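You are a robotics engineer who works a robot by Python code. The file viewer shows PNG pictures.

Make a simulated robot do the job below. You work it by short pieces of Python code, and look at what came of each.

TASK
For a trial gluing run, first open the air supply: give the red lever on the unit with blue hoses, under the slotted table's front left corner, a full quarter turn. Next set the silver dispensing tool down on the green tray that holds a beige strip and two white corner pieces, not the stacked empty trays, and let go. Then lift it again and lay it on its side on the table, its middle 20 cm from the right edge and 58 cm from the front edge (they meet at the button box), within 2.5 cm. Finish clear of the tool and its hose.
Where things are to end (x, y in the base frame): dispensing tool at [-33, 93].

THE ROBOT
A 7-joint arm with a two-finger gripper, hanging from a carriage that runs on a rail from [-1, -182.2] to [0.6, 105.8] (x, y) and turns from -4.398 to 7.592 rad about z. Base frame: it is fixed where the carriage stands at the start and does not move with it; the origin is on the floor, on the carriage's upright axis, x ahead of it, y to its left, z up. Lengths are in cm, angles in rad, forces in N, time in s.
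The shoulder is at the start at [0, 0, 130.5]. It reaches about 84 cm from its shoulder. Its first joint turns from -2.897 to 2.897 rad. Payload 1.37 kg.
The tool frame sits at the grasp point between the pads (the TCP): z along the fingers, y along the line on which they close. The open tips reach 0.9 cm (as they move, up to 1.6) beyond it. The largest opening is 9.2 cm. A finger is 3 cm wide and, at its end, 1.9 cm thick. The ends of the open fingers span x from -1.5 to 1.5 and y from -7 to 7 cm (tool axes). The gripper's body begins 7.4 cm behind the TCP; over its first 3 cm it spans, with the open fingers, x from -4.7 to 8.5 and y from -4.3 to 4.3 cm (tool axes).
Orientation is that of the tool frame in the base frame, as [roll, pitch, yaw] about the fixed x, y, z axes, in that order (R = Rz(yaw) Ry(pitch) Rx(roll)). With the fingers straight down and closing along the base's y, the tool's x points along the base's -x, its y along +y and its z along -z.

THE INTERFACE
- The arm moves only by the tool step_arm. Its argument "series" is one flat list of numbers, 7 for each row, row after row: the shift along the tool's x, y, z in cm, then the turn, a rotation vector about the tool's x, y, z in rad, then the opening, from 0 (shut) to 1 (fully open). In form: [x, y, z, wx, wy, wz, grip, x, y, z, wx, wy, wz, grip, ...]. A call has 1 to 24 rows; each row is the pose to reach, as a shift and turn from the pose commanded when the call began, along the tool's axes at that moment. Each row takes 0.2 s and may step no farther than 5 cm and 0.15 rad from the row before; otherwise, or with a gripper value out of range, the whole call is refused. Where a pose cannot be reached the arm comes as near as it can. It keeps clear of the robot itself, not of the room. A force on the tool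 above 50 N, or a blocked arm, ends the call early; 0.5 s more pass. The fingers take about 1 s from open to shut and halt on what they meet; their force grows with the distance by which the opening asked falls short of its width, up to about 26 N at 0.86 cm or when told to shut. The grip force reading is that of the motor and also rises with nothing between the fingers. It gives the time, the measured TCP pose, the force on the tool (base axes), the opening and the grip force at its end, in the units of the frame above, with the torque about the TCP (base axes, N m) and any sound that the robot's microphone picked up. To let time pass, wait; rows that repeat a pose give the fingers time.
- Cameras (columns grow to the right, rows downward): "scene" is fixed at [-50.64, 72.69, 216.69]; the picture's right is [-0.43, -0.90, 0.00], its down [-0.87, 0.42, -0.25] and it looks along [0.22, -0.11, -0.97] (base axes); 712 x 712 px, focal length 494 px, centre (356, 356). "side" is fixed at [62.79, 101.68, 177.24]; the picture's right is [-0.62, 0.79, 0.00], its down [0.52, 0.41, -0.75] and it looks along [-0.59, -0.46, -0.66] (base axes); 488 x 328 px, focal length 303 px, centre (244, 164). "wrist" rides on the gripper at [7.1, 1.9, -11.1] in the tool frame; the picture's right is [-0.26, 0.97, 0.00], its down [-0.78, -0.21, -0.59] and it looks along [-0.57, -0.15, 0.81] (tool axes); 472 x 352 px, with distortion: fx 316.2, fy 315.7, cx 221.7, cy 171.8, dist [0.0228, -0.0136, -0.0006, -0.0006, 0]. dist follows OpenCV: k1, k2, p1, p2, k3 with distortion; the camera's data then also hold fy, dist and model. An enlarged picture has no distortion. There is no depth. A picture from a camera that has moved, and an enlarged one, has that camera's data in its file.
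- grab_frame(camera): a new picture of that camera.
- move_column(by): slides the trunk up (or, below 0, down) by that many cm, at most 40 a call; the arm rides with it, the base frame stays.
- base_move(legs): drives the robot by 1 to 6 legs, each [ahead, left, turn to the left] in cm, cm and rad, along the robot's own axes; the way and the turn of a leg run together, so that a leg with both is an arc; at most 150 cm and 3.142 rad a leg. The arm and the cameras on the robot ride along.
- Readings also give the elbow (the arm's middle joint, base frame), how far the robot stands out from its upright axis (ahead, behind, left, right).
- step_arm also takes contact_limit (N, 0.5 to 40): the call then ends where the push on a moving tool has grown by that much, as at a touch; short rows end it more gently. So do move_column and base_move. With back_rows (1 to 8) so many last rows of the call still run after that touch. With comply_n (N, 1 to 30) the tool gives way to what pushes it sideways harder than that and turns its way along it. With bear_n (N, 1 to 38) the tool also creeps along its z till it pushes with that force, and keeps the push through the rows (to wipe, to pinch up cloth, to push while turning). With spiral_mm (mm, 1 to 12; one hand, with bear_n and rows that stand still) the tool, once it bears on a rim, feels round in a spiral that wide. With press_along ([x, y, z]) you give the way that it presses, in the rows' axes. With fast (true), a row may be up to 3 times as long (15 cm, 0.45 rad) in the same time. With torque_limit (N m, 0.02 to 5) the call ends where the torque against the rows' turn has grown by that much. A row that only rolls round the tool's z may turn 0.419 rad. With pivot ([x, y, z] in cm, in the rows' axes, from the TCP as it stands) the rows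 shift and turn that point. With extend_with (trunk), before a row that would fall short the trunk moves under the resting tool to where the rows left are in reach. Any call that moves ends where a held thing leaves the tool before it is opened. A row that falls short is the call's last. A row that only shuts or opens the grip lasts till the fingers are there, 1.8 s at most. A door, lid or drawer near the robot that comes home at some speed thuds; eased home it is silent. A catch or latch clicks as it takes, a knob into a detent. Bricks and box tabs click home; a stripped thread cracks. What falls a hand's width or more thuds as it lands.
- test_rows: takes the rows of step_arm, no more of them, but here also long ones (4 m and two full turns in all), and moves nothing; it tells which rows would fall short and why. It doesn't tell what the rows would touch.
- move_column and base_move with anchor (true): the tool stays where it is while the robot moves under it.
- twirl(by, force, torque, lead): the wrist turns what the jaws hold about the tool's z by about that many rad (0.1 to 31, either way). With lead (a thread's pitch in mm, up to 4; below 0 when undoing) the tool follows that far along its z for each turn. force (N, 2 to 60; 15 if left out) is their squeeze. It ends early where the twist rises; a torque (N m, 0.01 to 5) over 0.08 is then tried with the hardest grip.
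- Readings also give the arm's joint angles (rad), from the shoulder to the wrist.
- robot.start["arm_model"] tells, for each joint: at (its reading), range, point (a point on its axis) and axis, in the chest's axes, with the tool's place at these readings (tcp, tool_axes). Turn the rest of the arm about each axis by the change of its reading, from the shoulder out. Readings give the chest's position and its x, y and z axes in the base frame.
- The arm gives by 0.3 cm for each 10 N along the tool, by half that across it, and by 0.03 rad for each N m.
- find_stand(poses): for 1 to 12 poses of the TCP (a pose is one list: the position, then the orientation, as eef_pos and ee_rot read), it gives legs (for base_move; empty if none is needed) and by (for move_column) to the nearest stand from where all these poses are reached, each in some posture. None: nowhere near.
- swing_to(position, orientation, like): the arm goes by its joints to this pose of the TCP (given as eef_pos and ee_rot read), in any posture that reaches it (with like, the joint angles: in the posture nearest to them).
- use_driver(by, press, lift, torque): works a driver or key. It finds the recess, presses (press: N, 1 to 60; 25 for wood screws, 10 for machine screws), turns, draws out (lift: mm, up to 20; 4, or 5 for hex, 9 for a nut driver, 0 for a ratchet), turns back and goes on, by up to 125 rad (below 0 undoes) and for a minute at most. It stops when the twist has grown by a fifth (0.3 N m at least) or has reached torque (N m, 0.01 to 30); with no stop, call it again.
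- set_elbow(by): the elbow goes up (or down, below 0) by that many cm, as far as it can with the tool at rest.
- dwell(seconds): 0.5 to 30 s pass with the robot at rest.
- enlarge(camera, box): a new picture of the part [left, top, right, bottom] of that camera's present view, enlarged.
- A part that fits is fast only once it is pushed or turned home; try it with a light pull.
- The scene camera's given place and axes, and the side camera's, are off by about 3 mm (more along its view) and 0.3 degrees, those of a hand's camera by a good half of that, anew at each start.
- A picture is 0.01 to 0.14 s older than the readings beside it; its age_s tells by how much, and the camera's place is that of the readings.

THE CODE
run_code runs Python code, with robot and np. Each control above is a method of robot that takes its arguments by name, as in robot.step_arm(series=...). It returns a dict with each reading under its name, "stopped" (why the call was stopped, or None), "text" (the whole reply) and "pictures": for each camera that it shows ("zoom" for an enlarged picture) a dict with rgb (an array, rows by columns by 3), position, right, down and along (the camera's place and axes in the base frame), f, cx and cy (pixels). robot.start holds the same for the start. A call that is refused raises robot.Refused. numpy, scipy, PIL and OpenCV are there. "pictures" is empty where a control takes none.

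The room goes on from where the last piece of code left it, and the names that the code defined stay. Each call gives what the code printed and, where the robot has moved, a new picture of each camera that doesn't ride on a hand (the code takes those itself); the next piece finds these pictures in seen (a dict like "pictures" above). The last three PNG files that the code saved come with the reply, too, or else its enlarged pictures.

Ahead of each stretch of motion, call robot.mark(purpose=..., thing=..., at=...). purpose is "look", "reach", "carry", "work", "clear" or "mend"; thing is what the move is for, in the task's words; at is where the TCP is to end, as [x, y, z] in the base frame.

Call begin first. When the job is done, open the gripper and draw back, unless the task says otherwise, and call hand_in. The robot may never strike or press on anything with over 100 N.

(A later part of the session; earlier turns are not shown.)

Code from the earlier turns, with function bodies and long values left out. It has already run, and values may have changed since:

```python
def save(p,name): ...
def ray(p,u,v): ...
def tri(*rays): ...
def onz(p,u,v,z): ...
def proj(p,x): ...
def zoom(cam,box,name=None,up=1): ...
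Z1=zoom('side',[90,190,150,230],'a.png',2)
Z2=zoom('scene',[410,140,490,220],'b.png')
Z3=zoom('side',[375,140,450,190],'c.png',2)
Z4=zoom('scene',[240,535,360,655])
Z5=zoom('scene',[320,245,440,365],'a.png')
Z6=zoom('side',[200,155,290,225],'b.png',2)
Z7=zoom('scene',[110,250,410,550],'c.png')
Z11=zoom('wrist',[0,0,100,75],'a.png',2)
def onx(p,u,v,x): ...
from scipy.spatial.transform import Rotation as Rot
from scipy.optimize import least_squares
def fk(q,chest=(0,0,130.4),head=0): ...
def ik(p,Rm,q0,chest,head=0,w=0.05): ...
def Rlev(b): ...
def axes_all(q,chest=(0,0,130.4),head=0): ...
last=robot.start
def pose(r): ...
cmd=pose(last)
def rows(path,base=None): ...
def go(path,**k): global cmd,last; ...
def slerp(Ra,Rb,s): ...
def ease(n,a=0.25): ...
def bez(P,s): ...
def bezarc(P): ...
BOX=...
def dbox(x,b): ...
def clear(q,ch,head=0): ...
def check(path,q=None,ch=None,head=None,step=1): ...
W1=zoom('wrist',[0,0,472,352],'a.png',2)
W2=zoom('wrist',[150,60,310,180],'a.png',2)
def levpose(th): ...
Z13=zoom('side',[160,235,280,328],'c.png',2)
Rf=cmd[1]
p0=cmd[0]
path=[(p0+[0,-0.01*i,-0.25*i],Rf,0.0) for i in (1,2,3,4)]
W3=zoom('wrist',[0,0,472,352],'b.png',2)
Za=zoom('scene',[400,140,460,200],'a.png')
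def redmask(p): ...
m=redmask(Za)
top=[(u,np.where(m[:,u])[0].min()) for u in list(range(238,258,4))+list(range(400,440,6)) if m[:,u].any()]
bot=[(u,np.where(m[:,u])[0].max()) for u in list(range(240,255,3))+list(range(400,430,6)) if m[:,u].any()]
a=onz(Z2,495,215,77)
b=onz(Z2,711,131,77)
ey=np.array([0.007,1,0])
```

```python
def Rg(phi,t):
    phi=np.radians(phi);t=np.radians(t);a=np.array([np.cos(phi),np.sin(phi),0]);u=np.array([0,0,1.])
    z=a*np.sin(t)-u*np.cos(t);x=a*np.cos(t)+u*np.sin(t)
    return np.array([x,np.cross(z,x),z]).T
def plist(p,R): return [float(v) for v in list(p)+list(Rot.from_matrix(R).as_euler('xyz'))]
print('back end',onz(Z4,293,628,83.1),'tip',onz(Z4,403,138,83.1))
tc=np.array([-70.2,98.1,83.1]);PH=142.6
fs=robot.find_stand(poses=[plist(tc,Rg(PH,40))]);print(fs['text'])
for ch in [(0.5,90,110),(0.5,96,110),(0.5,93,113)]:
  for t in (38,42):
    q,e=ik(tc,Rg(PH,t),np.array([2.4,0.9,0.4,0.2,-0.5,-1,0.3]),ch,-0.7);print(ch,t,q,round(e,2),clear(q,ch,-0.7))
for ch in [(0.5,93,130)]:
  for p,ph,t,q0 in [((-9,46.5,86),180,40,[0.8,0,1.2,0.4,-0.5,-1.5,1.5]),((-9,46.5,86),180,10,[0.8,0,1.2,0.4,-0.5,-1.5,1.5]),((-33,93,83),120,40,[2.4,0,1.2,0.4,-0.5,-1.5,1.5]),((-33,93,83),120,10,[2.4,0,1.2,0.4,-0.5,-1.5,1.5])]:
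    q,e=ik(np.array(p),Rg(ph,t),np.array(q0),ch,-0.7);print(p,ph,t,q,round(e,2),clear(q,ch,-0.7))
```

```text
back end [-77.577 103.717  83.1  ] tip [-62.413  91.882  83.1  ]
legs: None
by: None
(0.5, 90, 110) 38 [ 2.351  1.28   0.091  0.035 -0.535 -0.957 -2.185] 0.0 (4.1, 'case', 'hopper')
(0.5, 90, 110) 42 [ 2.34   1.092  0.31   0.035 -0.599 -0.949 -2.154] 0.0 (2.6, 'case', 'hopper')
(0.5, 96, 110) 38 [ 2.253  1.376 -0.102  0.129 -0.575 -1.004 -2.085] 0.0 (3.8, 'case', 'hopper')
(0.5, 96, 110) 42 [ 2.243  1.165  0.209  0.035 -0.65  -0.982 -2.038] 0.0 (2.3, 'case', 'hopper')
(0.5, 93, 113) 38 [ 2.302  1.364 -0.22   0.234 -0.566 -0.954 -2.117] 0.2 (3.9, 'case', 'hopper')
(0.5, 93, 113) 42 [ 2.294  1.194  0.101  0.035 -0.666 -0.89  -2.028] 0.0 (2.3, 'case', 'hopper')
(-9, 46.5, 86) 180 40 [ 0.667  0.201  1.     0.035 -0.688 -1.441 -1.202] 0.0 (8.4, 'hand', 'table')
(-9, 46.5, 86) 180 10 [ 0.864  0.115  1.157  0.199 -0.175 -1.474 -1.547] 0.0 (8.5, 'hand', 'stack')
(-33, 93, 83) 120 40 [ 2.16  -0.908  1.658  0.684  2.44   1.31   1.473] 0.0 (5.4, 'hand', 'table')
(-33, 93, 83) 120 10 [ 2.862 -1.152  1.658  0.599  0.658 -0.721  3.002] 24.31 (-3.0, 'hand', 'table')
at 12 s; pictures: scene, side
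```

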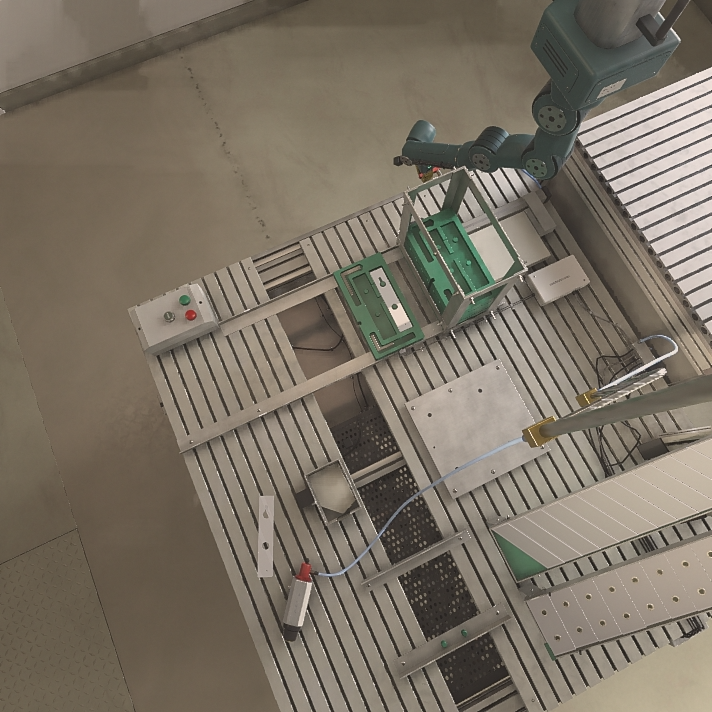

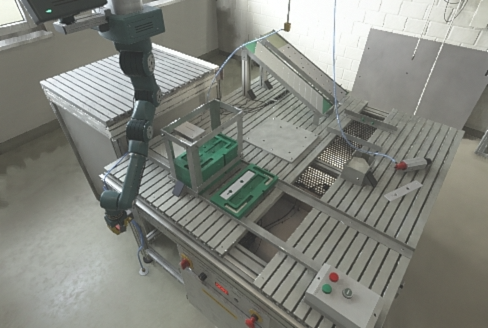

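```python
for t in (45,50,60,70):
    print(t,robot.find_stand(poses=[plist(tc,Rg(PH,t))])['text'])
print(robot.find_stand(poses=[plist([-33,93,83],Rg(150,20))])['text'])
Rz=Rot.from_euler('z',np.pi).as_matrix();ch=np.array(last['chest position'])
for t in (35,38,40,45):
    p=ch+Rz@(tc-np.array([0.5,91,110]));R=Rz@Rg(PH,t)
    Rm=Rg(0,10)
    print(t,robot.test_rows(series=rows([(np.array([40,5,90]),Rm,0.3),(p,R,0.3)]))['text'])
```

```text
45 legs: [[0.44, 81.97, 0.0], [0.0, 0.0, 0.262]]
by: -30.0
50 legs: [[0.4, 75.2, 0.0]]
by: -30.0
60 legs: [[0.4, 75.2, 0.0]]
by: -30.0
70 legs: [[0.4, 75.2, 0.0]]
by: -30.0
legs: [[0.28, 51.97, 0.0]]
by: -10.0
35 would fall short: row 1, 2 (row 1: joint 7 at its end (1 is at the shoulder); short by 7.3 cm and 0.454 rad; another posture of the arm reaches the last pose; with extend_with the robot looks for a place from which the rows are in reach)
38 would fall short: row 1, 2 (row 1: joint 7 at its end (1 is at the shoulder); short by 7.3 cm and 0.454 rad; another posture of the arm reaches the last pose; with extend_with the robot looks for a place from which the rows are in reach)
40 would fall short: row 1, 2 (row 1: joint 7 at its end (1 is at the shoulder); short by 7.3 cm and 0.454 rad; another posture of the arm reaches the last pose; with extend_with the robot looks for a place from which the rows are in reach)
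45 would fall short: row 1, 2 (row 1: joint 7 at its end (1 is at the shoulder); short by 7.3 cm and 0.454 rad; another posture of the arm reaches the last pose; with extend_with the robot looks for a place from which the rows are in reach)
at 12 s; pictures: scene, side
```

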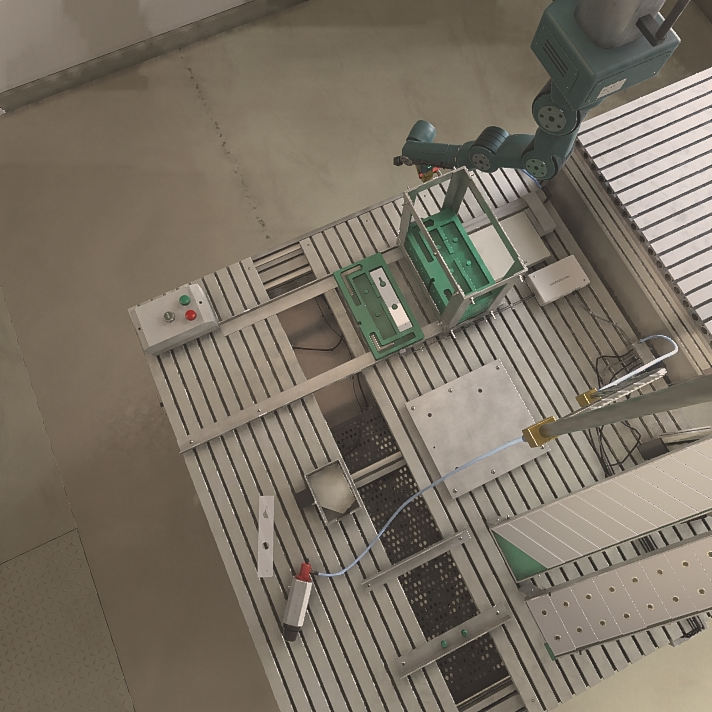

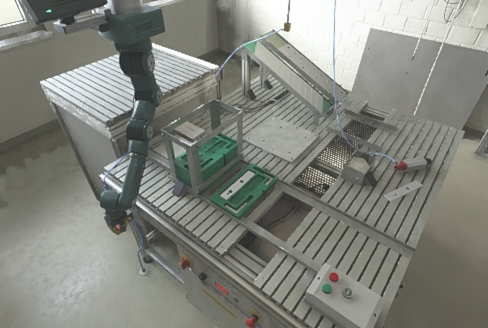

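```python
p0,R0=cmd;Rt=Rlev(0);pt=np.array([38,8,93.])
c=bezarc([p0,p0+[0.3,1,12],pt])
path=[(p0,R0,0.3)]+[(c(s),slerp(R0,Rt,s),0.3+0.7*float(np.clip((s-0.3)/0.7,0,1))) for s in ease(11)]
q=check(path,step=2)
t=robot.test_rows(series=rows(path))['text'];print(t)
if t.startswith('every'):
    robot.mark(purpose='clear',thing='red lever',at=[38,8,99])
    go(path)
    last=robot.move_column(by=6.5);cmd=pose(last);print(last['text'])
    Zs3=zoom('side',[90,190,150,230],'b.png',2)
    Za=zoom('wrist',[100,60,380,270],'a.png',2)
    q=np.array(last['joint angles'])
    for s in np.linspace(0,1,11):print(round(s,1),clear(q,(0.3,87*s,last['chest position'][2]),-1.2*s),fk(q,(0.3,87*s,last['chest position'][2]),-1.2*s)[0])
```

```text
0 [32.7  6.4 65.6] [-0.48 -0.15  0.89  0.26 -0.18 -1.09  2.15] 0.0 (3.4, 'case', 'table')
2 [32.8  6.6 68.1] [-0.48 -0.25  1.02  0.31 -0.16 -1.16  2.12] 0.0 (4.8, 'hand', 'table')
4 [33.5  7.  74.5] [-0.46 -0.43  1.27  0.43 -0.11 -1.32  2.06] 0.0 (5.2, 'l4', 'stack')
6 [34.7  7.4 81.2] [-0.43 -0.52  1.45  0.52 -0.07 -1.48  2.01] 0.0 (5.5, 'l4', 'stack')
8 [36.4  7.8 87.7] [-0.4  -0.52  1.57  0.56 -0.03 -1.63  1.97] 0.0 (6.0, 'l4', 'stack')
10 [37.8  8.  92.4] [-0.37 -0.46  1.64  0.56 -0.   -1.74  1.94] 0.0 (6.5, 'l3', 'stack')
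11 [38.  8. 93.] [-0.37 -0.45  1.64  0.56  0.   -1.75  1.94] 0.0 (6.5, 'l3', 'stack')
every row is in reach
t: 15.2
eef_pos: [37.83, 7.8, 92.87]
ee_rot: [3.141, 0.0, 1.575]
contact_force: [-0.2, 0.4, 0.0]
ft_torque: [-0.02, -0.02, -0.02]
width: 9.0
gripper_force: 0.0
joint angles: [-0.361, -0.45, 1.616, 0.597, 0.002, -1.763, 1.929]
elbow: [8.35, 3.09, 113.17]
joints allow a turn about the tool's z of: [1.047, -4.887]
trunk travel left (down, up): [-34.0, 32.0]
robot x, y, heading: [-0.07, -0.21, 0.0]
stands out: [44.8, 14.2, 17.9, 9.4]
chest position: [0.09, -0.01, 130.11]
chest axes: [[1.0, 0.0, 0.0], [0.0, 1.0, 0.0], [0.0, 0.0, 1.0]]
t: 16.5
eef_pos: [37.82, 7.88, 99.3]
ee_rot: [3.141, -0.009, 1.575]
contact_force: [0.4, 0.1, 0.2]
ft_torque: [-0.02, 0.01, 0.03]
width: 9.0
gripper_force: 0.2
joint angles: [-0.358, -0.457, 1.623, 0.597, 0.007, -1.758, 1.925]
elbow: [8.16, 2.85, 119.82]
trunk travel left (down, up): [-40.5, 25.5]
robot x, y, heading: [-0.07, -0.21, 0.0]
stands out: [44.8, 14.3, 17.7, 9.4]
chest position: [-0.1, 0.03, 136.51]
chest axes: [[1.0, 0.0, 0.0], [0.0, 1.0, 0.0], [0.0, 0.0, 1.0]]
0.0 (9.6, 'l3', 'stack') [38.148  7.876 99.386]
0.1 (5.1, 'l3', 'stack') [38.819 11.988 99.386]
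0.2 (4.4, 'l3', 'stack') [38.936 16.053 99.386]
0.3 (4.5, 'l3', 'stack') [38.497 20.138 99.386]
0.4 (4.4, 'l3', 'stack') [37.508 24.308 99.386]
0.5 (7.2, 'l3', 'stack') [35.985 28.629 99.386]
0.6 (12.7, 'l4', 'stack') [33.948 33.164 99.386]
0.7 (17.8, 'l4', 'stack') [31.427 37.973 99.386]
0.8 (19.4, 'hand', 'stack') [28.459 43.112 99.386]
0.9 (19.4, 'hand', 'stack') [25.085 48.631 99.386]
1.0 (21.2, 'hand', 'stack') [21.355 54.578 99.386]
at 17 s; pictures: scene, side, b.png, a.png
```

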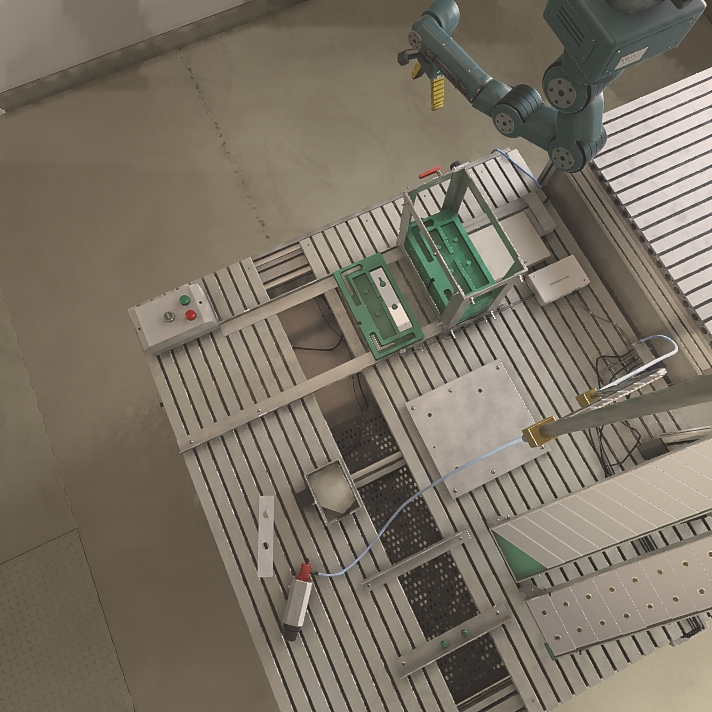

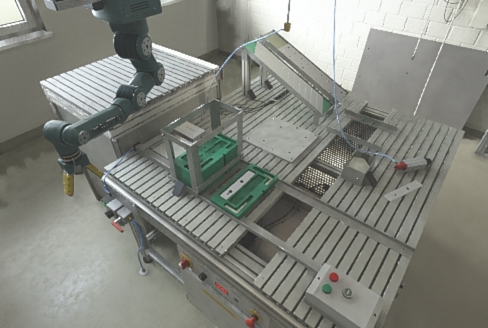

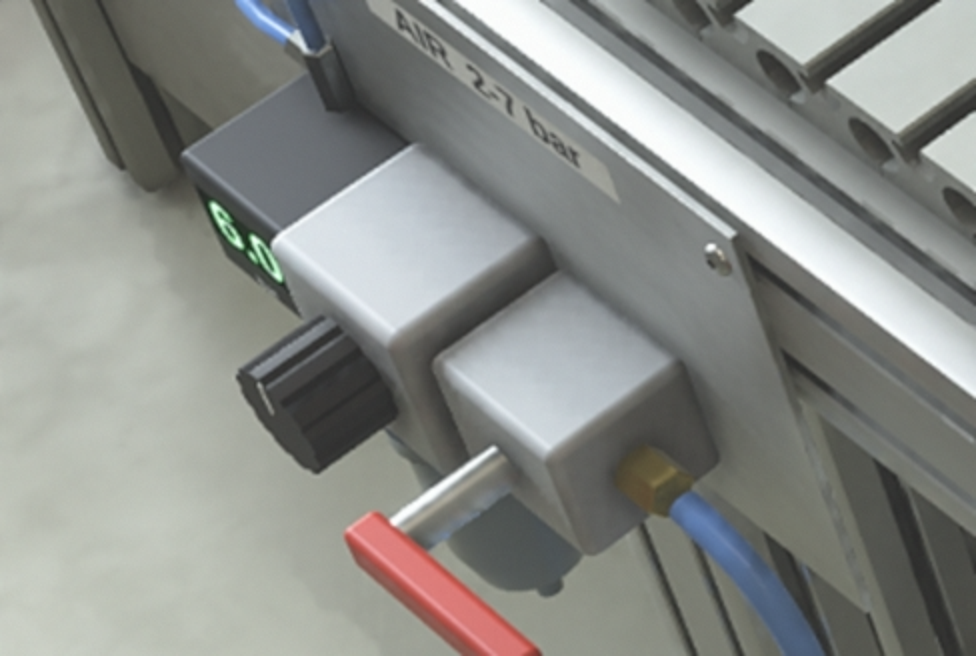

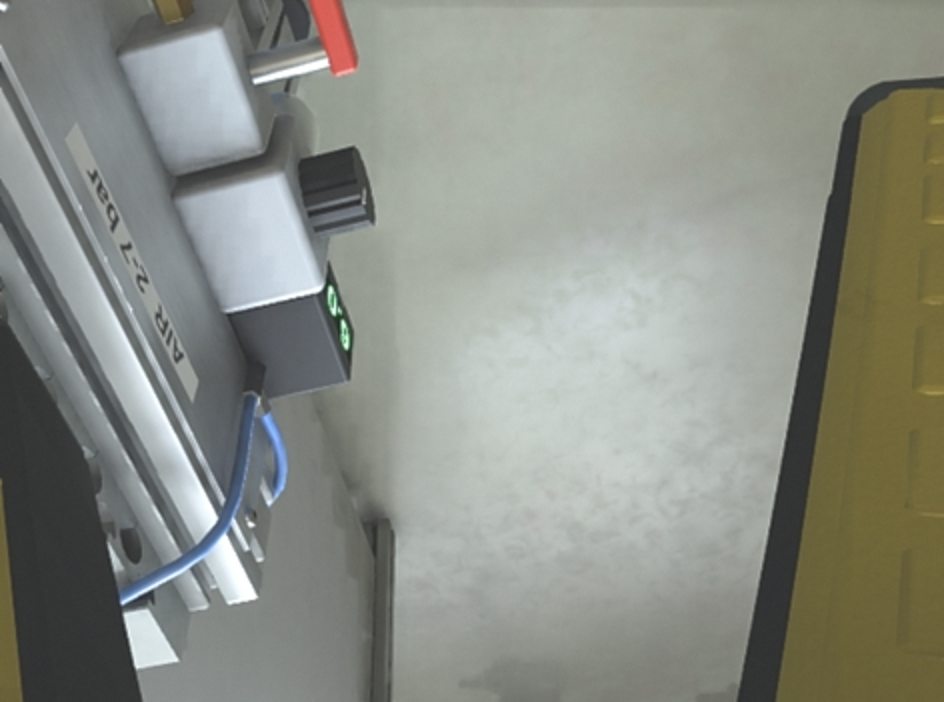

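```python
a=onx(Z1,380,513,31.4);b=onx(Z1,540,652,31.4);print('lever slope deg',np.degrees(np.arctan2(b[2]-a[2],b[1]-a[1])))
robot.mark(purpose='reach',thing='silver dispensing tool',at=[float(x) for x in tc])
last=robot.base_move(legs=[[-27,92.5,-1.2]]);cmd=pose(last);print(last['text'])
Wt=zoom('wrist',[0,0,472,352],'a.png',2)
```

```text
lever slope deg -2.138683014702476
t: 21.6
eef_pos: [21.8, 54.84, 99.45]
ee_rot: [3.137, -0.009, 0.387]
contact_force: [-0.1, 1.4, 0.7]
ft_torque: [-0.02, 0.02, 0.01]
width: 9.0
gripper_force: 0.5
joint angles: [-0.358, -0.461, 1.627, 0.6, 0.007, -1.759, 1.925]
elbow: [6.54, 80.67, 119.71]
trunk travel left (down, up): [-40.4, 25.6]
robot x, y, heading: [0.23, 87.49, -1.191]
stands out: [44.8, 14.3, 17.7, 9.4]
chest position: [0.41, 87.12, 136.56]
chest axes: [[0.3729, -0.9279, 0.0001], [0.9279, 0.3729, -0.0001], [0.0, 0.0001, 1.0]]
cut short: leg 1
at 22 s; pictures: scene, side, a.png
```

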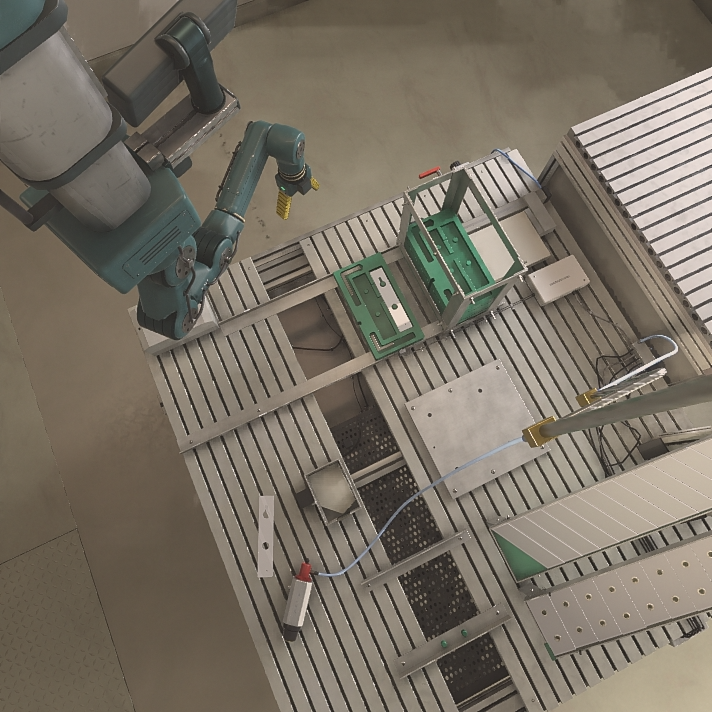

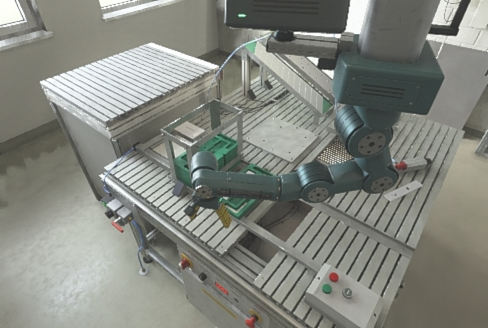

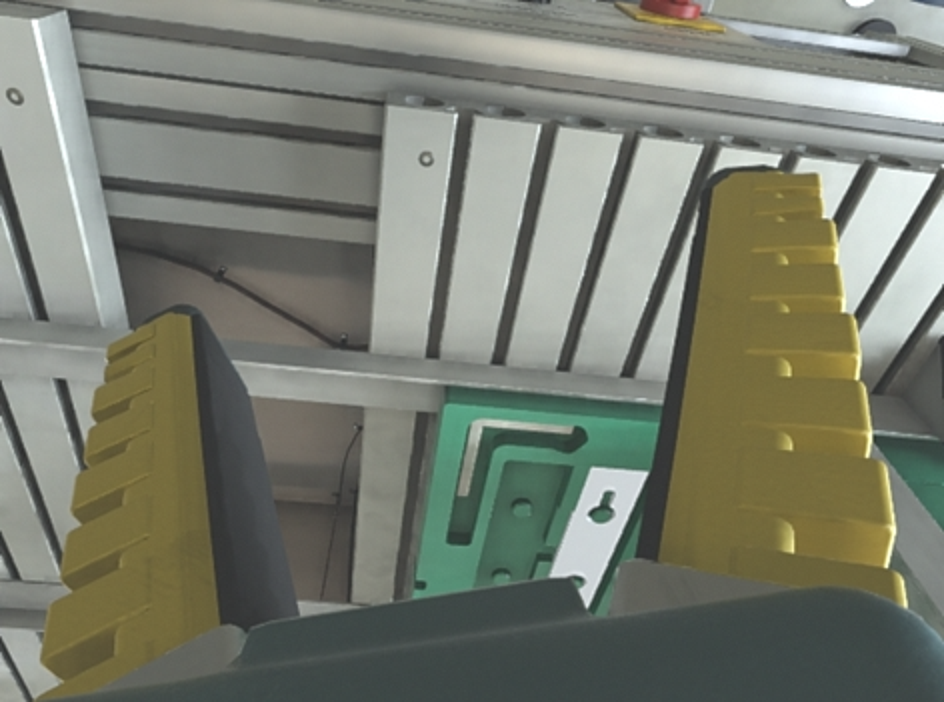

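```python
Zc=zoom('scene',[230,220,330,320],'a.png')
OBS={'levtop':[('D',Z1,311,392),('S',Z2,267,153),('W',Z11,248,538),('W',W2,440,180)],
'shaft':[('D',Z1,405,535),('S',Z2,247,275),('W',Z11,428,392),('W',W1,467,253)],
'screw1':[('D',Z13,501,84),('W',Wt,426,158)],
'screw2':[('D',Z13,790,306),('W',Wt,14,96),('S',Z7,331,44)],
'peg1':[('D',Z6,352,339),('S',Z5,372,230),('W',Wt,601,514)],
'peg2':[('D',Z6,457,246),('S',Z5,443,364)],
'peg3':[('D',Z6,445,392),('S',Z5,273,274),('W',Wt,522,509)],
'peg4':[('D',Z6,548,296),('S',Z5,342,410),('W',Wt,501,577)],
'hole':[('D',Z6,528,177),('S',Z5,506,469)],
'c1':[('D',Z6,160,413),('S',Z5,358,42)],'c2':[('D',Z6,425,579),('S',Z5,79,162),('W',Wt,446,402)],'c3':[('D',Z6,802,205),('S',Z5,335,678)],'c4':[('D',Z6,552,76),('S',Z5,622,546)],
'tip':[('D',Z3,248,362),('S',Z4,403,138)],'tscrew':[('D',Z3,487,385),('S',Z4,286,306)],
't1':[('D',Z3,374,265),('S',Z4,397,282)],'t2':[('D',Z3,420,319),('S',Z4,332,266)],'t3':[('D',Z3,615,224),('S',Z4,344,541)],'t4':[('D',Z3,668,271),('S',Z4,277,526)],
'shole':[('D',Z3,539,568),('S',Z4,158,212)],'sc':[('D',Z3,623,595),('S',Z4,104,250)]}
def corr(p,e):
    p=dict(p);B=np.array([p['right'],p['down'],p['along']]).T
    p['position']=np.array(p['position'])+B@e[:3];B=B@Rot.from_rotvec(e[3:]).as_matrix()
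    p['right'],p['down'],p['along']=B.T;return p
def bundle():
    global E,X
    names=list(OBS);X0=np.array([tri(*[ray(p,u,v) for c,p,u,v in OBS[n]])[0] for n in names])
    sg=np.array([.3,.3,.5,.0052,.0052,.0052])
    def f(x):
        E={'S':x[:6],'D':x[6:12],'W':x[12:18]};X=x[18:].reshape(-1,3);r=[x[:6]/sg,x[6:12]/sg,x[12:18]/(sg*.55)]
        for n,P in zip(names,X):
            for c,p,u,v in OBS[n]:
                pc=corr(p,E[c]);r.append((proj(pc,P)-[u,v])/p['f']*np.linalg.norm(P-pc['position'])/(0.12 if c=='W' else 0.07))
        return np.concatenate(r)
    s=least_squares(f,np.r_[np.zeros(18),X0.ravel()],loss='soft_l1');x=s.x
    E={'S':x[:6],'D':x[6:12],'W':x[12:18]};X=dict(zip(names,x[18:].reshape(-1,3)))
    print(E,np.sqrt(np.mean(s.fun**2)))
    for n in names:print(n,X[n].round(2))
bundle()
```

```text
{'S': array([ 0.056, -0.06 , -0.111,  0.001,  0.001, -0.005]), 'D': array([-0.148, -0.08 , -0.438, -0.003, -0.004,  0.001]), 'W': array([-0.101, -0.098,  0.329,  0.001, -0.001,  0.   ])} 0.4516688400299168
levtop [32.8   0.98 71.87]
shaft [32.21  0.97 64.97]
screw1 [18.21 55.37 79.83]
screw2 [18.84 74.56 79.78]
peg1 [-3.66 41.24 82.45]
peg2 [-11.4   41.22  82.41]
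peg3 [-3.68 46.67 82.53]
peg4 [-11.4   46.68  82.45]
hole [-17.44  40.84  82.2 ]
c1 [ 5.43 37.63 82.94]
c2 [ 5.49 52.89 83.1 ]
c3 [-23.36  52.91  82.96]
c4 [-23.43  37.76  82.96]
tip [-62.62  91.57  82.14]
tscrew [-66.56  98.71  82.21]
t1 [-67.42  93.72  84.63]
t2 [-65.71  95.92  84.42]
t3 [-75.46  99.81  84.39]
t4 [-73.75 102.04  84.47]
shole [-60.99 102.75  79.89]
sc [-61.39 105.42  79.91]
at 22 s; pictures: a.png
```

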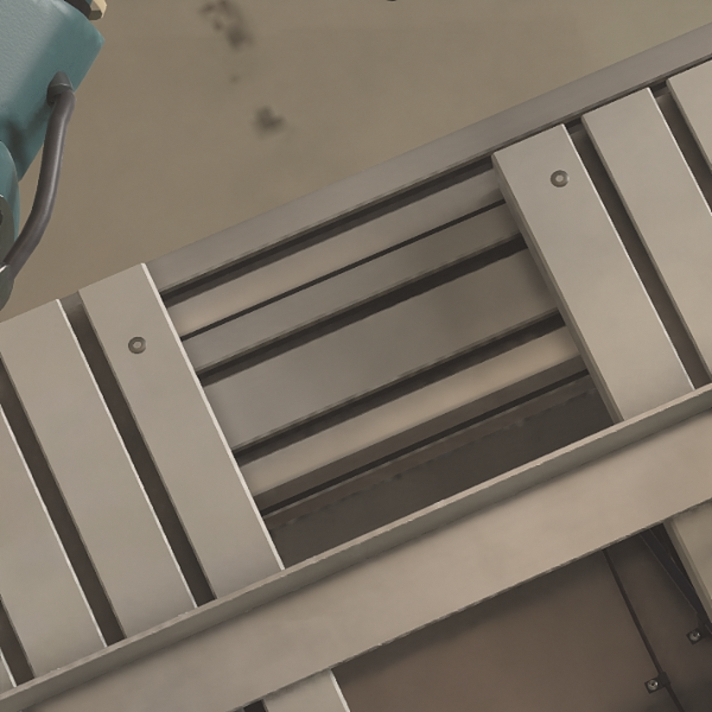

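```python
OBS['screw1'].append(('S',Zc,559,178));OBS['screw2'][2]=('S',Zc,137,345)
BOX['table']=([-100,-20,70],[23.5,112.5,79.8]);BOX['hopper']=([-57.7,73.6,80],[-43.3,83.8,87.7]);BOX['stack']=([-25,14.5,80],[6.5,33,109])
tc=np.array([-70.5,97.8,82.1]);RT=Rg(PH,40)
pre=tc-4*RT[:,2]+[0,0,4.5];DZ=-28
p0,R0=cmd;ch=np.array(last['chest position'])
w0=p0-22.3*R0[:,2];w1=pre-[0,0,DZ]-22.3*RT[:,2]
c=bezarc([w0,[-6,43,123],[-30,55,127],w1])
ph0=np.degrees(np.arctan2(R0[1,0],R0[0,0]))
path=[]
for s in ease(24,0.13):
    R=Rg(ph0+(PH-ph0)*s,40*s**2);path.append((c(s)+22.3*R[:,2],R,1.0))
print(np.linalg.norm(np.diff([p0]+[p[0] for p in path],axis=0),axis=1))
q=check(path,step=2)
print(clear(q,ch+[0,0,DZ],-1.191))
```

```text
[0.921 2.136 3.524 4.334 4.305 4.3   4.337 4.419 4.542 4.696 4.869 5.05
 5.228 5.396 5.547 5.675 5.779 5.852 5.895 5.904 5.865 4.667 2.774 0.92 ]
0 [20.9 54.6 99.5] [-0.34 -0.46  1.63  0.6   0.   -1.76  1.89] 0.0 (21.5, 'hand', 'stack')
2 [15.6 52.7 99.8] [-0.19 -0.52  1.66  0.63  0.   -1.77  1.61] 0.0 (17.2, 'hand', 'stack')
4 [  7.2  51.  100.4] [ 0.04 -0.55  1.66  0.7   0.02 -1.81  1.18] 0.0 (13.5, 'hand', 'stack')
6 [ -1.4  51.4 101.3] [ 0.28 -0.56  1.66  0.75  0.03 -1.88  0.74] 0.0 (13.6, 'hand', 'stack')
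8 [ -9.9  53.8 102.5] [ 0.52 -0.54  1.66  0.76  0.03 -1.96  0.3 ] 0.0 (15.8, 'hand', 'stack')
10 [-18.3  58.1 103.9] [ 0.76 -0.5   1.66  0.71 -0.03 -2.01 -0.16] 0.72 (19.5, 'hand', 'stack')
12 [-26.7  63.9 105.6] [ 1.   -0.39  1.66  0.58 -0.14 -2.01 -0.64] 1.39 (22.8, 'case', 'stack')
14 [-35.1  70.7 107.5] [ 1.23 -0.23  1.64  0.45 -0.27 -2.   -1.11] 0.0 (26.7, 'hand', 'hopper')
16 [-43.7  77.8 109.7] [ 1.43  0.    1.52  0.33 -0.4  -1.88 -1.54] 0.0 (26.8, 'hand', 'hopper')
18 [-52.6  85.  112.3] [ 1.61  0.29  1.32  0.21 -0.48 -1.68 -1.89] 0.0 (28.9, 'hand', 'hopper')
20 [-61.8  91.8 115.2] [ 1.77  0.64  1.01  0.11 -0.5  -1.41 -2.17] 0.0 (31.5, 'hand', 'hopper')
22 [-67.7  95.8 117.4] [ 1.85  0.93  0.71  0.06 -0.49 -1.2  -2.31] 0.0 (34.1, 'hand', 'hopper')
23 [-68.5  96.2 117.7] [ 1.86  0.97  0.66  0.05 -0.49 -1.17 -2.33] 0.0 (34.5, 'hand', 'hopper')
(9.5, 'hand', 'hopper')
at 22 s; pictures: none, as the robot has not moved
```

```python
def resample(fn,n,a,krot=33):
    ts=np.linspace(0,1,150);P=[fn(t) for t in ts]
    d=[max(np.linalg.norm(b[0]-a_[0]),krot*Rot.from_matrix(a_[1].T@b[1]).magnitude()) for a_,b in zip(P,P[1:])]
    L=np.r_[0,np.cumsum(d)]
    return [fn(np.interp(s*L[-1],L,ts)) for s in ease(n,a)]
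c=bezarc([w0,[-6,44,121],[-30,56,124],w1])
def fn(s):
    R=Rg(ph0+(PH-ph0)*s,40*s**1.7);return (c(s)+22.3*R[:,2],R,1.0)
path=resample(fn,24,0.09)
st=np.linalg.norm(np.diff([p0]+[p[0] for p in path],axis=0),axis=1);print(st)
q=check(path,step=3)
t=robot.test_rows(series=rows(path))['text'];print(t)
if t.startswith('every') and st.max()<5:
    go(path)
    q=np.array(last['joint angles']);print(clear(q,np.array(last['chest position'])+[0,0,DZ],-1.191))
    Wa=zoom('wrist',[0,0,472,352],'a.png',2)
```

```text
[1.332 3.375 4.829 4.857 4.857 4.857 4.858 4.859 4.86  4.86  4.861 4.86
 4.861 4.861 4.861 4.861 4.861 4.861 4.861 4.861 4.861 4.832 3.376 1.125]
0 [20.5 54.5 99.4] [-0.33 -0.47  1.63  0.6   0.   -1.76  1.87] 0.0 (21.1, 'hand', 'stack')
3 [ 7.8 51.7 99.4] [ 0.02 -0.58  1.66  0.71  0.03 -1.79  1.21] 0.0 (14.0, 'hand', 'stack')
6 [ -6.5  53.9 100.4] [ 0.43 -0.61  1.66  0.77  0.05 -1.91  0.47] 0.0 (15.6, 'hand', 'stack')
9 [-19.3  60.4 102.4] [ 0.81 -0.54  1.66  0.71 -0.05 -2.01 -0.24] 0.53 (20.7, 'case', 'stack')
12 [-31.   68.8 105. ] [ 1.13 -0.36  1.66  0.52 -0.23 -2.01 -0.9 ] 0.2 (24.4, 'case', 'stack')
15 [-42.2  77.6 108.1] [ 1.4  -0.08  1.53  0.36 -0.41 -1.88 -1.47] 0.0 (25.2, 'hand', 'hopper')
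18 [-53.4  86.1 111.8] [ 1.63  0.29  1.3   0.2  -0.5  -1.64 -1.91] 0.0 (28.3, 'hand', 'hopper')
21 [-64.9  94.  116.1] [ 1.81  0.77  0.88  0.08 -0.5  -1.3  -2.24] 0.0 (32.5, 'hand', 'hopper')
23 [-68.5  96.2 117.7] [ 1.86  0.97  0.66  0.05 -0.49 -1.17 -2.33] 0.0 (34.5, 'hand', 'hopper')
would fall short: row 10, 11, 12, 13, 14, 15, 16 (row 10: joint 3, 6 at its end (1 is at the shoulder); short by 2.4 cm and 0.052 rad; another posture of the arm reaches the last pose; with extend_with the robot looks for a place from which the rows are in reach)
at 22 s; pictures: scene, side
```

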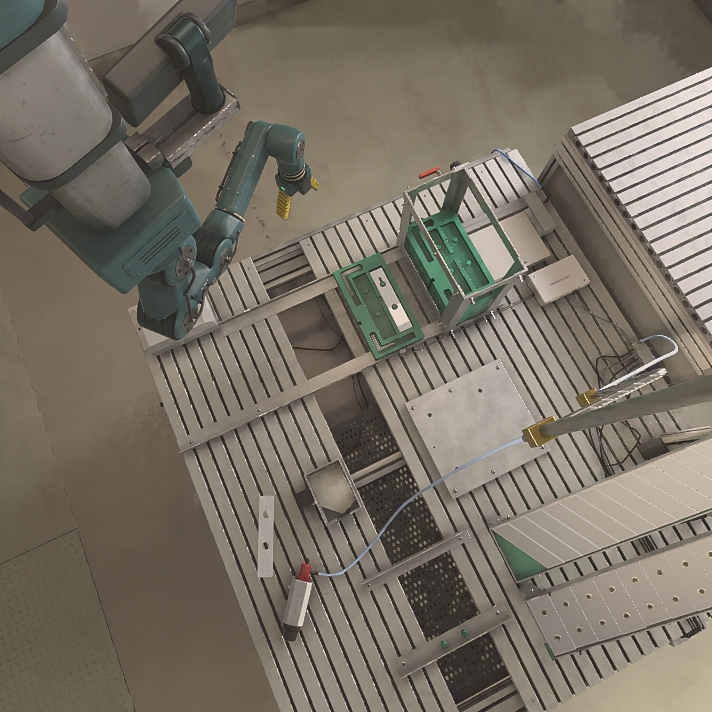

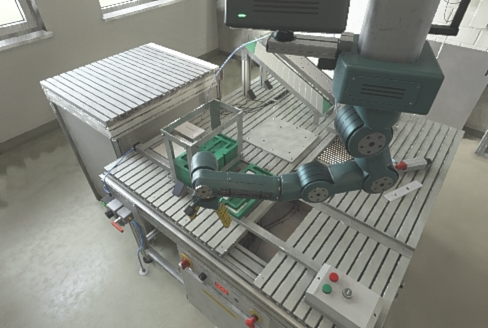

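```python
c=bezarc([w0,[-6,44,120],[-30,57,117],w1])
def fn(s):
    R=Rg(ph0+(PH-ph0)*s,40*s**2.6);return (c(s)+22.3*R[:,2],R,1.0)
path=resample(fn,24,0.07)
st=np.linalg.norm(np.diff([p0]+[p[0] for p in path],axis=0),axis=1);print(st)
q=check(path,step=3)
t=robot.test_rows(series=rows(path))['text'];print(t)
if t.startswith('every') and st.max()<5:
    go(path)
    q=np.array(last['joint angles']);print(clear(q,np.array(last['chest position'])+[0,0,DZ],-1.191))
    Wa=zoom('wrist',[0,0,472,352],'a.png',2)
```

```text
[1.646 4.174 4.839 4.838 4.838 4.838 4.838 4.838 4.839 4.839 4.84  4.841
 4.841 4.841 4.841 4.841 4.841 4.841 4.841 4.841 4.84  4.841 4.174 1.441]
0 [20.2 54.3 99.4] [-0.32 -0.47  1.63  0.6   0.   -1.76  1.85] 0.0 (20.9, 'hand', 'stack')
3 [ 6.8 51.3 98.5] [ 0.04 -0.59  1.66  0.68  0.01 -1.75  1.18] 0.0 (13.8, 'hand', 'stack')
6 [-7.6 53.  98.1] [ 0.45 -0.63  1.66  0.72  0.02 -1.78  0.44] 0.0 (15.2, 'hand', 'stack')
9 [-20.6  59.3  99.1] [ 0.83 -0.56  1.65  0.67 -0.03 -1.85 -0.27] 0.0 (19.9, 'case', 'stack')
12 [-32.   67.9 101.4] [ 1.17 -0.37  1.6   0.54 -0.15 -1.89 -0.92] 0.0 (22.8, 'hand', 'hopper')
15 [-42.7  77.1 104.9] [ 1.44 -0.08  1.47  0.38 -0.31 -1.82 -1.48] 0.0 (22.2, 'hand', 'hopper')
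18 [-53.4  85.8 109.4] [ 1.65  0.29  1.25  0.23 -0.43 -1.63 -1.92] 0.0 (26.2, 'hand', 'hopper')
21 [-64.2  93.6 115.1] [ 1.81  0.74  0.88  0.11 -0.48 -1.33 -2.24] 0.0 (31.6, 'hand', 'hopper')
23 [-68.5  96.2 117.7] [ 1.86  0.97  0.65  0.07 -0.49 -1.18 -2.33] 0.0 (34.5, 'hand', 'hopper')
every row is in reach
t: 27.0
eef_pos: [-68.61, 96.18, 117.88]
ee_rot: [3.141, -0.703, 2.486]
contact_force: [1.2, -0.1, -0.5]
ft_torque: [0.01, 0.01, 0.02]
width: 9.0
gripper_force: 0.4
joint angles: [1.866, 0.972, 0.632, 0.093, -0.494, -1.189, -2.33]
elbow: [-27.58, 84.7, 131.97]
joints allow a turn about the tool's z of: [5.411, -0.698]
trunk travel left (down, up): [-40.4, 25.6]
robot x, y, heading: [0.22, 87.51, -1.191]
stands out: [30.9, 39.0, 9.4, 67.2]
chest position: [0.4, 87.15, 136.57]
chest axes: [[0.3728, -0.9279, 0.0], [0.9279, 0.3728, 0.0], [0.0, 0.0, 1.0]]
(9.8, 'hand', 'hopper')
at 27 s; pictures: scene, side, a.png
```

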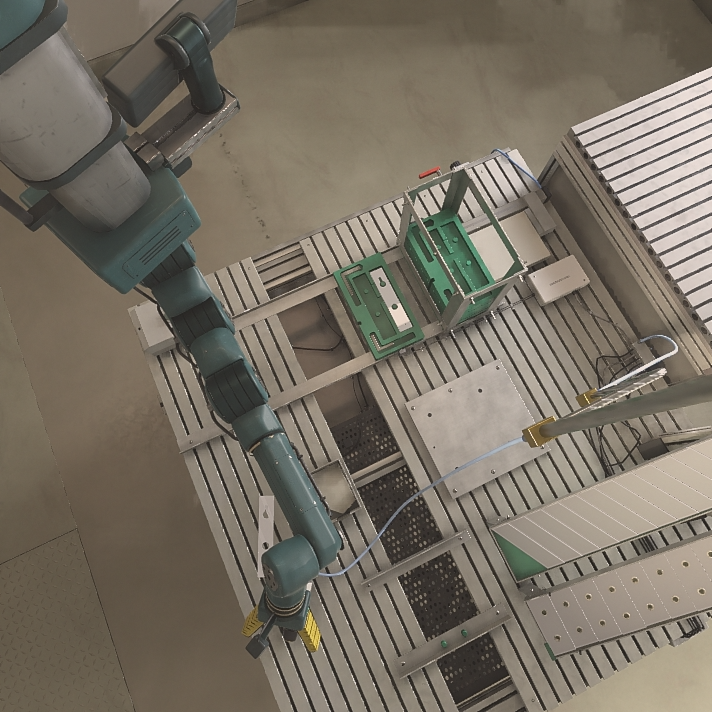

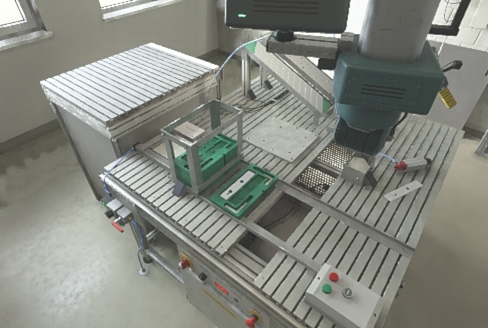

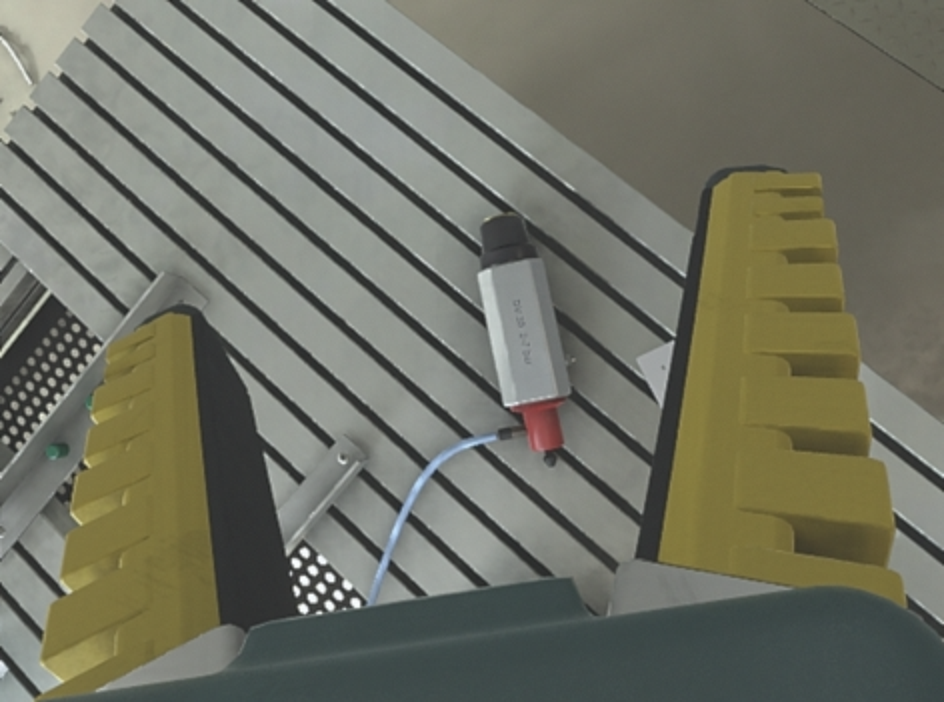

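```python
Wb=zoom('wrist',[170,100,356,240],'a.png',2)
last=robot.move_column(by=DZ);cmd=pose(last);print(last['text'])
Wc=zoom('wrist',[0,0,472,352],'b.png',2)
for n in('tip','tscrew','t1','t2','t3','t4'):print(n,proj(corr(Wb,E['W']),X[n]),proj(corr(Wc,E['W']),X[n]))
```

```text
t: 32.6
eef_pos: [-68.47, 96.13, 89.86]
ee_rot: [3.139, -0.701, 2.484]
contact_force: [0.3, -0.2, -0.6]
ft_torque: [0.0, -0.01, 0.02]
width: 9.0
gripper_force: 0.8
joint angles: [1.866, 0.956, 0.613, 0.131, -0.492, -1.19, -2.33]
elbow: [-27.71, 84.7, 103.82]
trunk travel left (down, up): [-12.4, 53.6]
robot x, y, heading: [0.22, 87.51, -1.191]
stands out: [30.9, 39.0, 9.4, 67.2]
chest position: [0.29, 87.1, 109.33]
chest axes: [[0.3729, -0.9279, 0.0], [0.9279, 0.3729, 0.0], [0.0, 0.0, 1.0]]
tip [516.172 650.935] [533.139 571.975]
tscrew [570.006 384.018] [584.05 315.83]
t1 [434.916 493.804] [449.057 423.754]
t2 [530.828 474.48 ] [546.407 404.101]
t3 [360.789 157.859] [379.528  93.688]
t4 [454.021 134.849] [469.351  66.004]
at 33 s; pictures: scene, side, a.png, b.png
```

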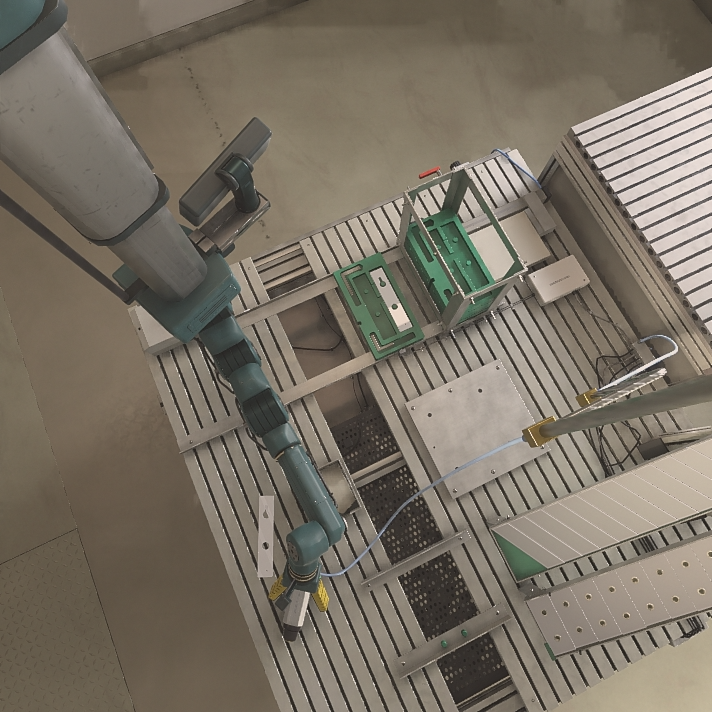

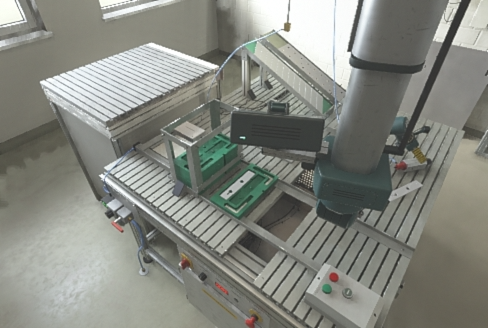

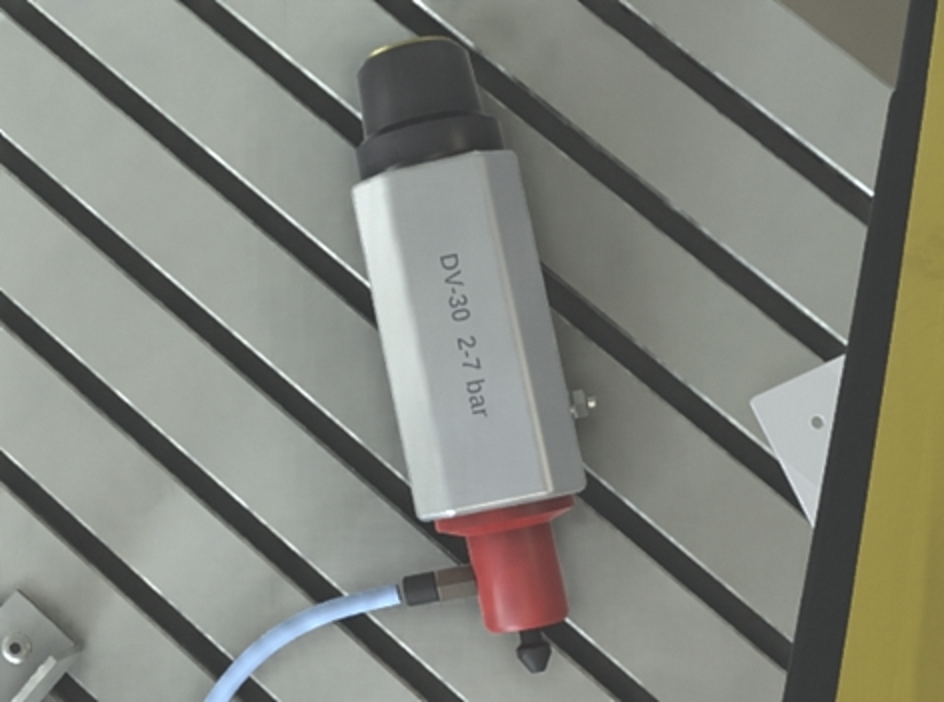

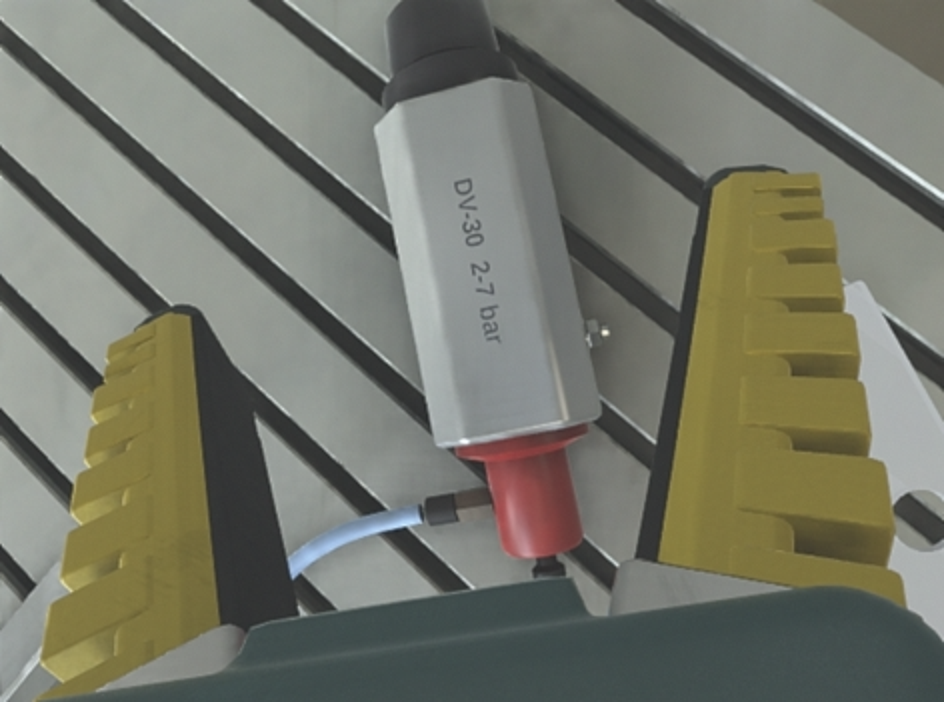

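```python
OBS['tip'].append(('W',Wb,537,670))
OBS['tscrew']+=[('W',Wb,594,402),('W',Wc,607,331)]
OBS['t1']+=[('W',Wb,451,513),('W',Wc,470,443)]
OBS['t2']+=[('W',Wb,552,495),('W',Wc,568,423)]
OBS['t3']+=[('W',Wb,381,174),('W',Wc,397,105)]
OBS['t4']+=[('W',Wb,478,151),('W',Wc,494,77)]
OBS['shole'].append(('W',Wb,818,422));OBS['sc'].append(('W',Wc,861,281))
bundle()
C=(X['t1']+X['t2']+X['t3']+X['t4'])/4;d=X['t3']+X['t4']-X['t1']-X['t2'];print(C,np.degrees(np.arctan2(d[1],d[0])))
Wcc=corr(Wc,E['W']);pts=[onz(Wcc,*a,C[2]) for a in [(470,443),(568,423),(397,105),(494,77)]];print(np.mean(pts,0))
Z7c=corr(Z7,E['S']);print('corner',onz(Z7c,42,137,79.75),onz(Z7c,258,711,79.75),onz(Z7c,334,17,79.75))
```

```text
{'S': array([-0.093, -0.19 ,  0.536,  0.002,  0.001, -0.001]), 'D': array([-0.452, -0.103, -0.172, -0.004, -0.002,  0.002]), 'W': array([-0.161, -0.156,  0.347,  0.001, -0.   ,  0.001])} 0.48060250819909456
levtop [32.74  1.05 71.88]
shaft [32.16  1.05 65.01]
screw1 [18.35 55.38 80.  ]
screw2 [19.03 74.47 79.99]
peg1 [-3.49 41.33 82.52]
peg2 [-11.19  41.34  82.51]
peg3 [-3.49 46.74 82.62]
peg4 [-11.18  46.77  82.54]
hole [-17.21  40.98  82.3 ]
c1 [ 5.55 37.7  83.01]
c2 [ 5.66 52.91 83.2 ]
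c3 [-23.06  53.03  83.09]
c4 [-23.18  37.94  83.05]
tip [-61.94  91.62  82.4 ]
tscrew [-65.8   98.75  82.5 ]
t1 [-66.72  93.75  84.86]
t2 [-65.    95.94  84.67]
t3 [-74.7   99.85  84.65]
t4 [-72.95 102.08  84.76]
shole [-60.27 102.74  80.19]
sc [-60.67 105.39  80.19]
[-69.841  97.908  84.734] 142.44729225222616
[-69.841  97.913  84.734]
corner [ 23.109 111.266  79.75 ] [-50.223 111.984  79.75 ] [22.365 72.623 79.75 ]
at 33 s; pictures: none, as the robot has not moved
```

```python
PH=142.45;RT=Rg(PH,40);ax=np.array([np.cos(np.radians(PH)),np.sin(np.radians(PH)),0])
tc=np.array([-69.87,97.87,82.37]);gp=tc+0.15*ax+[0,0,0.08]
p0,R0=cmd
c=bezarc([p0,gp+[0.3,-0.25,3],gp])
path=[(c(s),slerp(R0,RT,s),1-0.15*s) for s in ease(7)]+[(gp,RT,0.0)]
check(path,step=3)
t=robot.test_rows(series=rows(path))['text'];print(t)
if t.startswith('every'):
    robot.mark(purpose='reach',thing='silver dispensing tool',at=[float(x) for x in gp])
    go(path)
    Wd=zoom('wrist',[0,0,472,352],'a.png',2)
    Zd=zoom('side',[375,130,450,190],'b.png',2)
```

```text
0 [-68.6  96.3  89.5] [ 1.86  0.95  0.61  0.13 -0.49 -1.19 -2.33] 0.0 (9.4, 'hand', 'hopper')
3 [-69.5  97.4  85.5] [ 1.89  1.01  0.45  0.11 -0.5  -1.07 -2.29] 0.0 (7.0, 'case', 'hopper')
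6 [-70.   98.   82.4] [ 1.9   1.08  0.29  0.11 -0.52 -0.99 -2.25] 0.0 (3.8, 'case', 'hopper')
7 [-70.   98.   82.4] [ 1.9   1.08  0.29  0.11 -0.52 -0.99 -2.25] 0.0 (3.8, 'case', 'hopper')
every row is in reach
t: 35.6
eef_pos: [-69.98, 98.01, 82.45]
ee_rot: [-3.141, -0.698, 2.487]
contact_force: [0.0, 0.5, 0.3]
ft_torque: [-0.08, -0.08, 0.04]
width: 4.71
gripper_force: 27.0
joint angles: [1.901, 1.086, 0.29, 0.112, -0.522, -0.983, -2.257]
elbow: [-29.24, 85.66, 102.34]
joints allow a turn about the tool's z of: [5.236, -0.698]
trunk travel left (down, up): [-13.1, 52.9]
robot x, y, heading: [0.22, 87.51, -1.191]
stands out: [30.9, 40.2, 9.4, 65.8]
chest position: [0.29, 87.1, 109.34]
chest axes: [[0.3729, -0.9279, 0.0], [0.9279, 0.3729, 0.0], [0.0, 0.0, 1.0]]
at 36 s; pictures: scene, side, a.png, b.png
```

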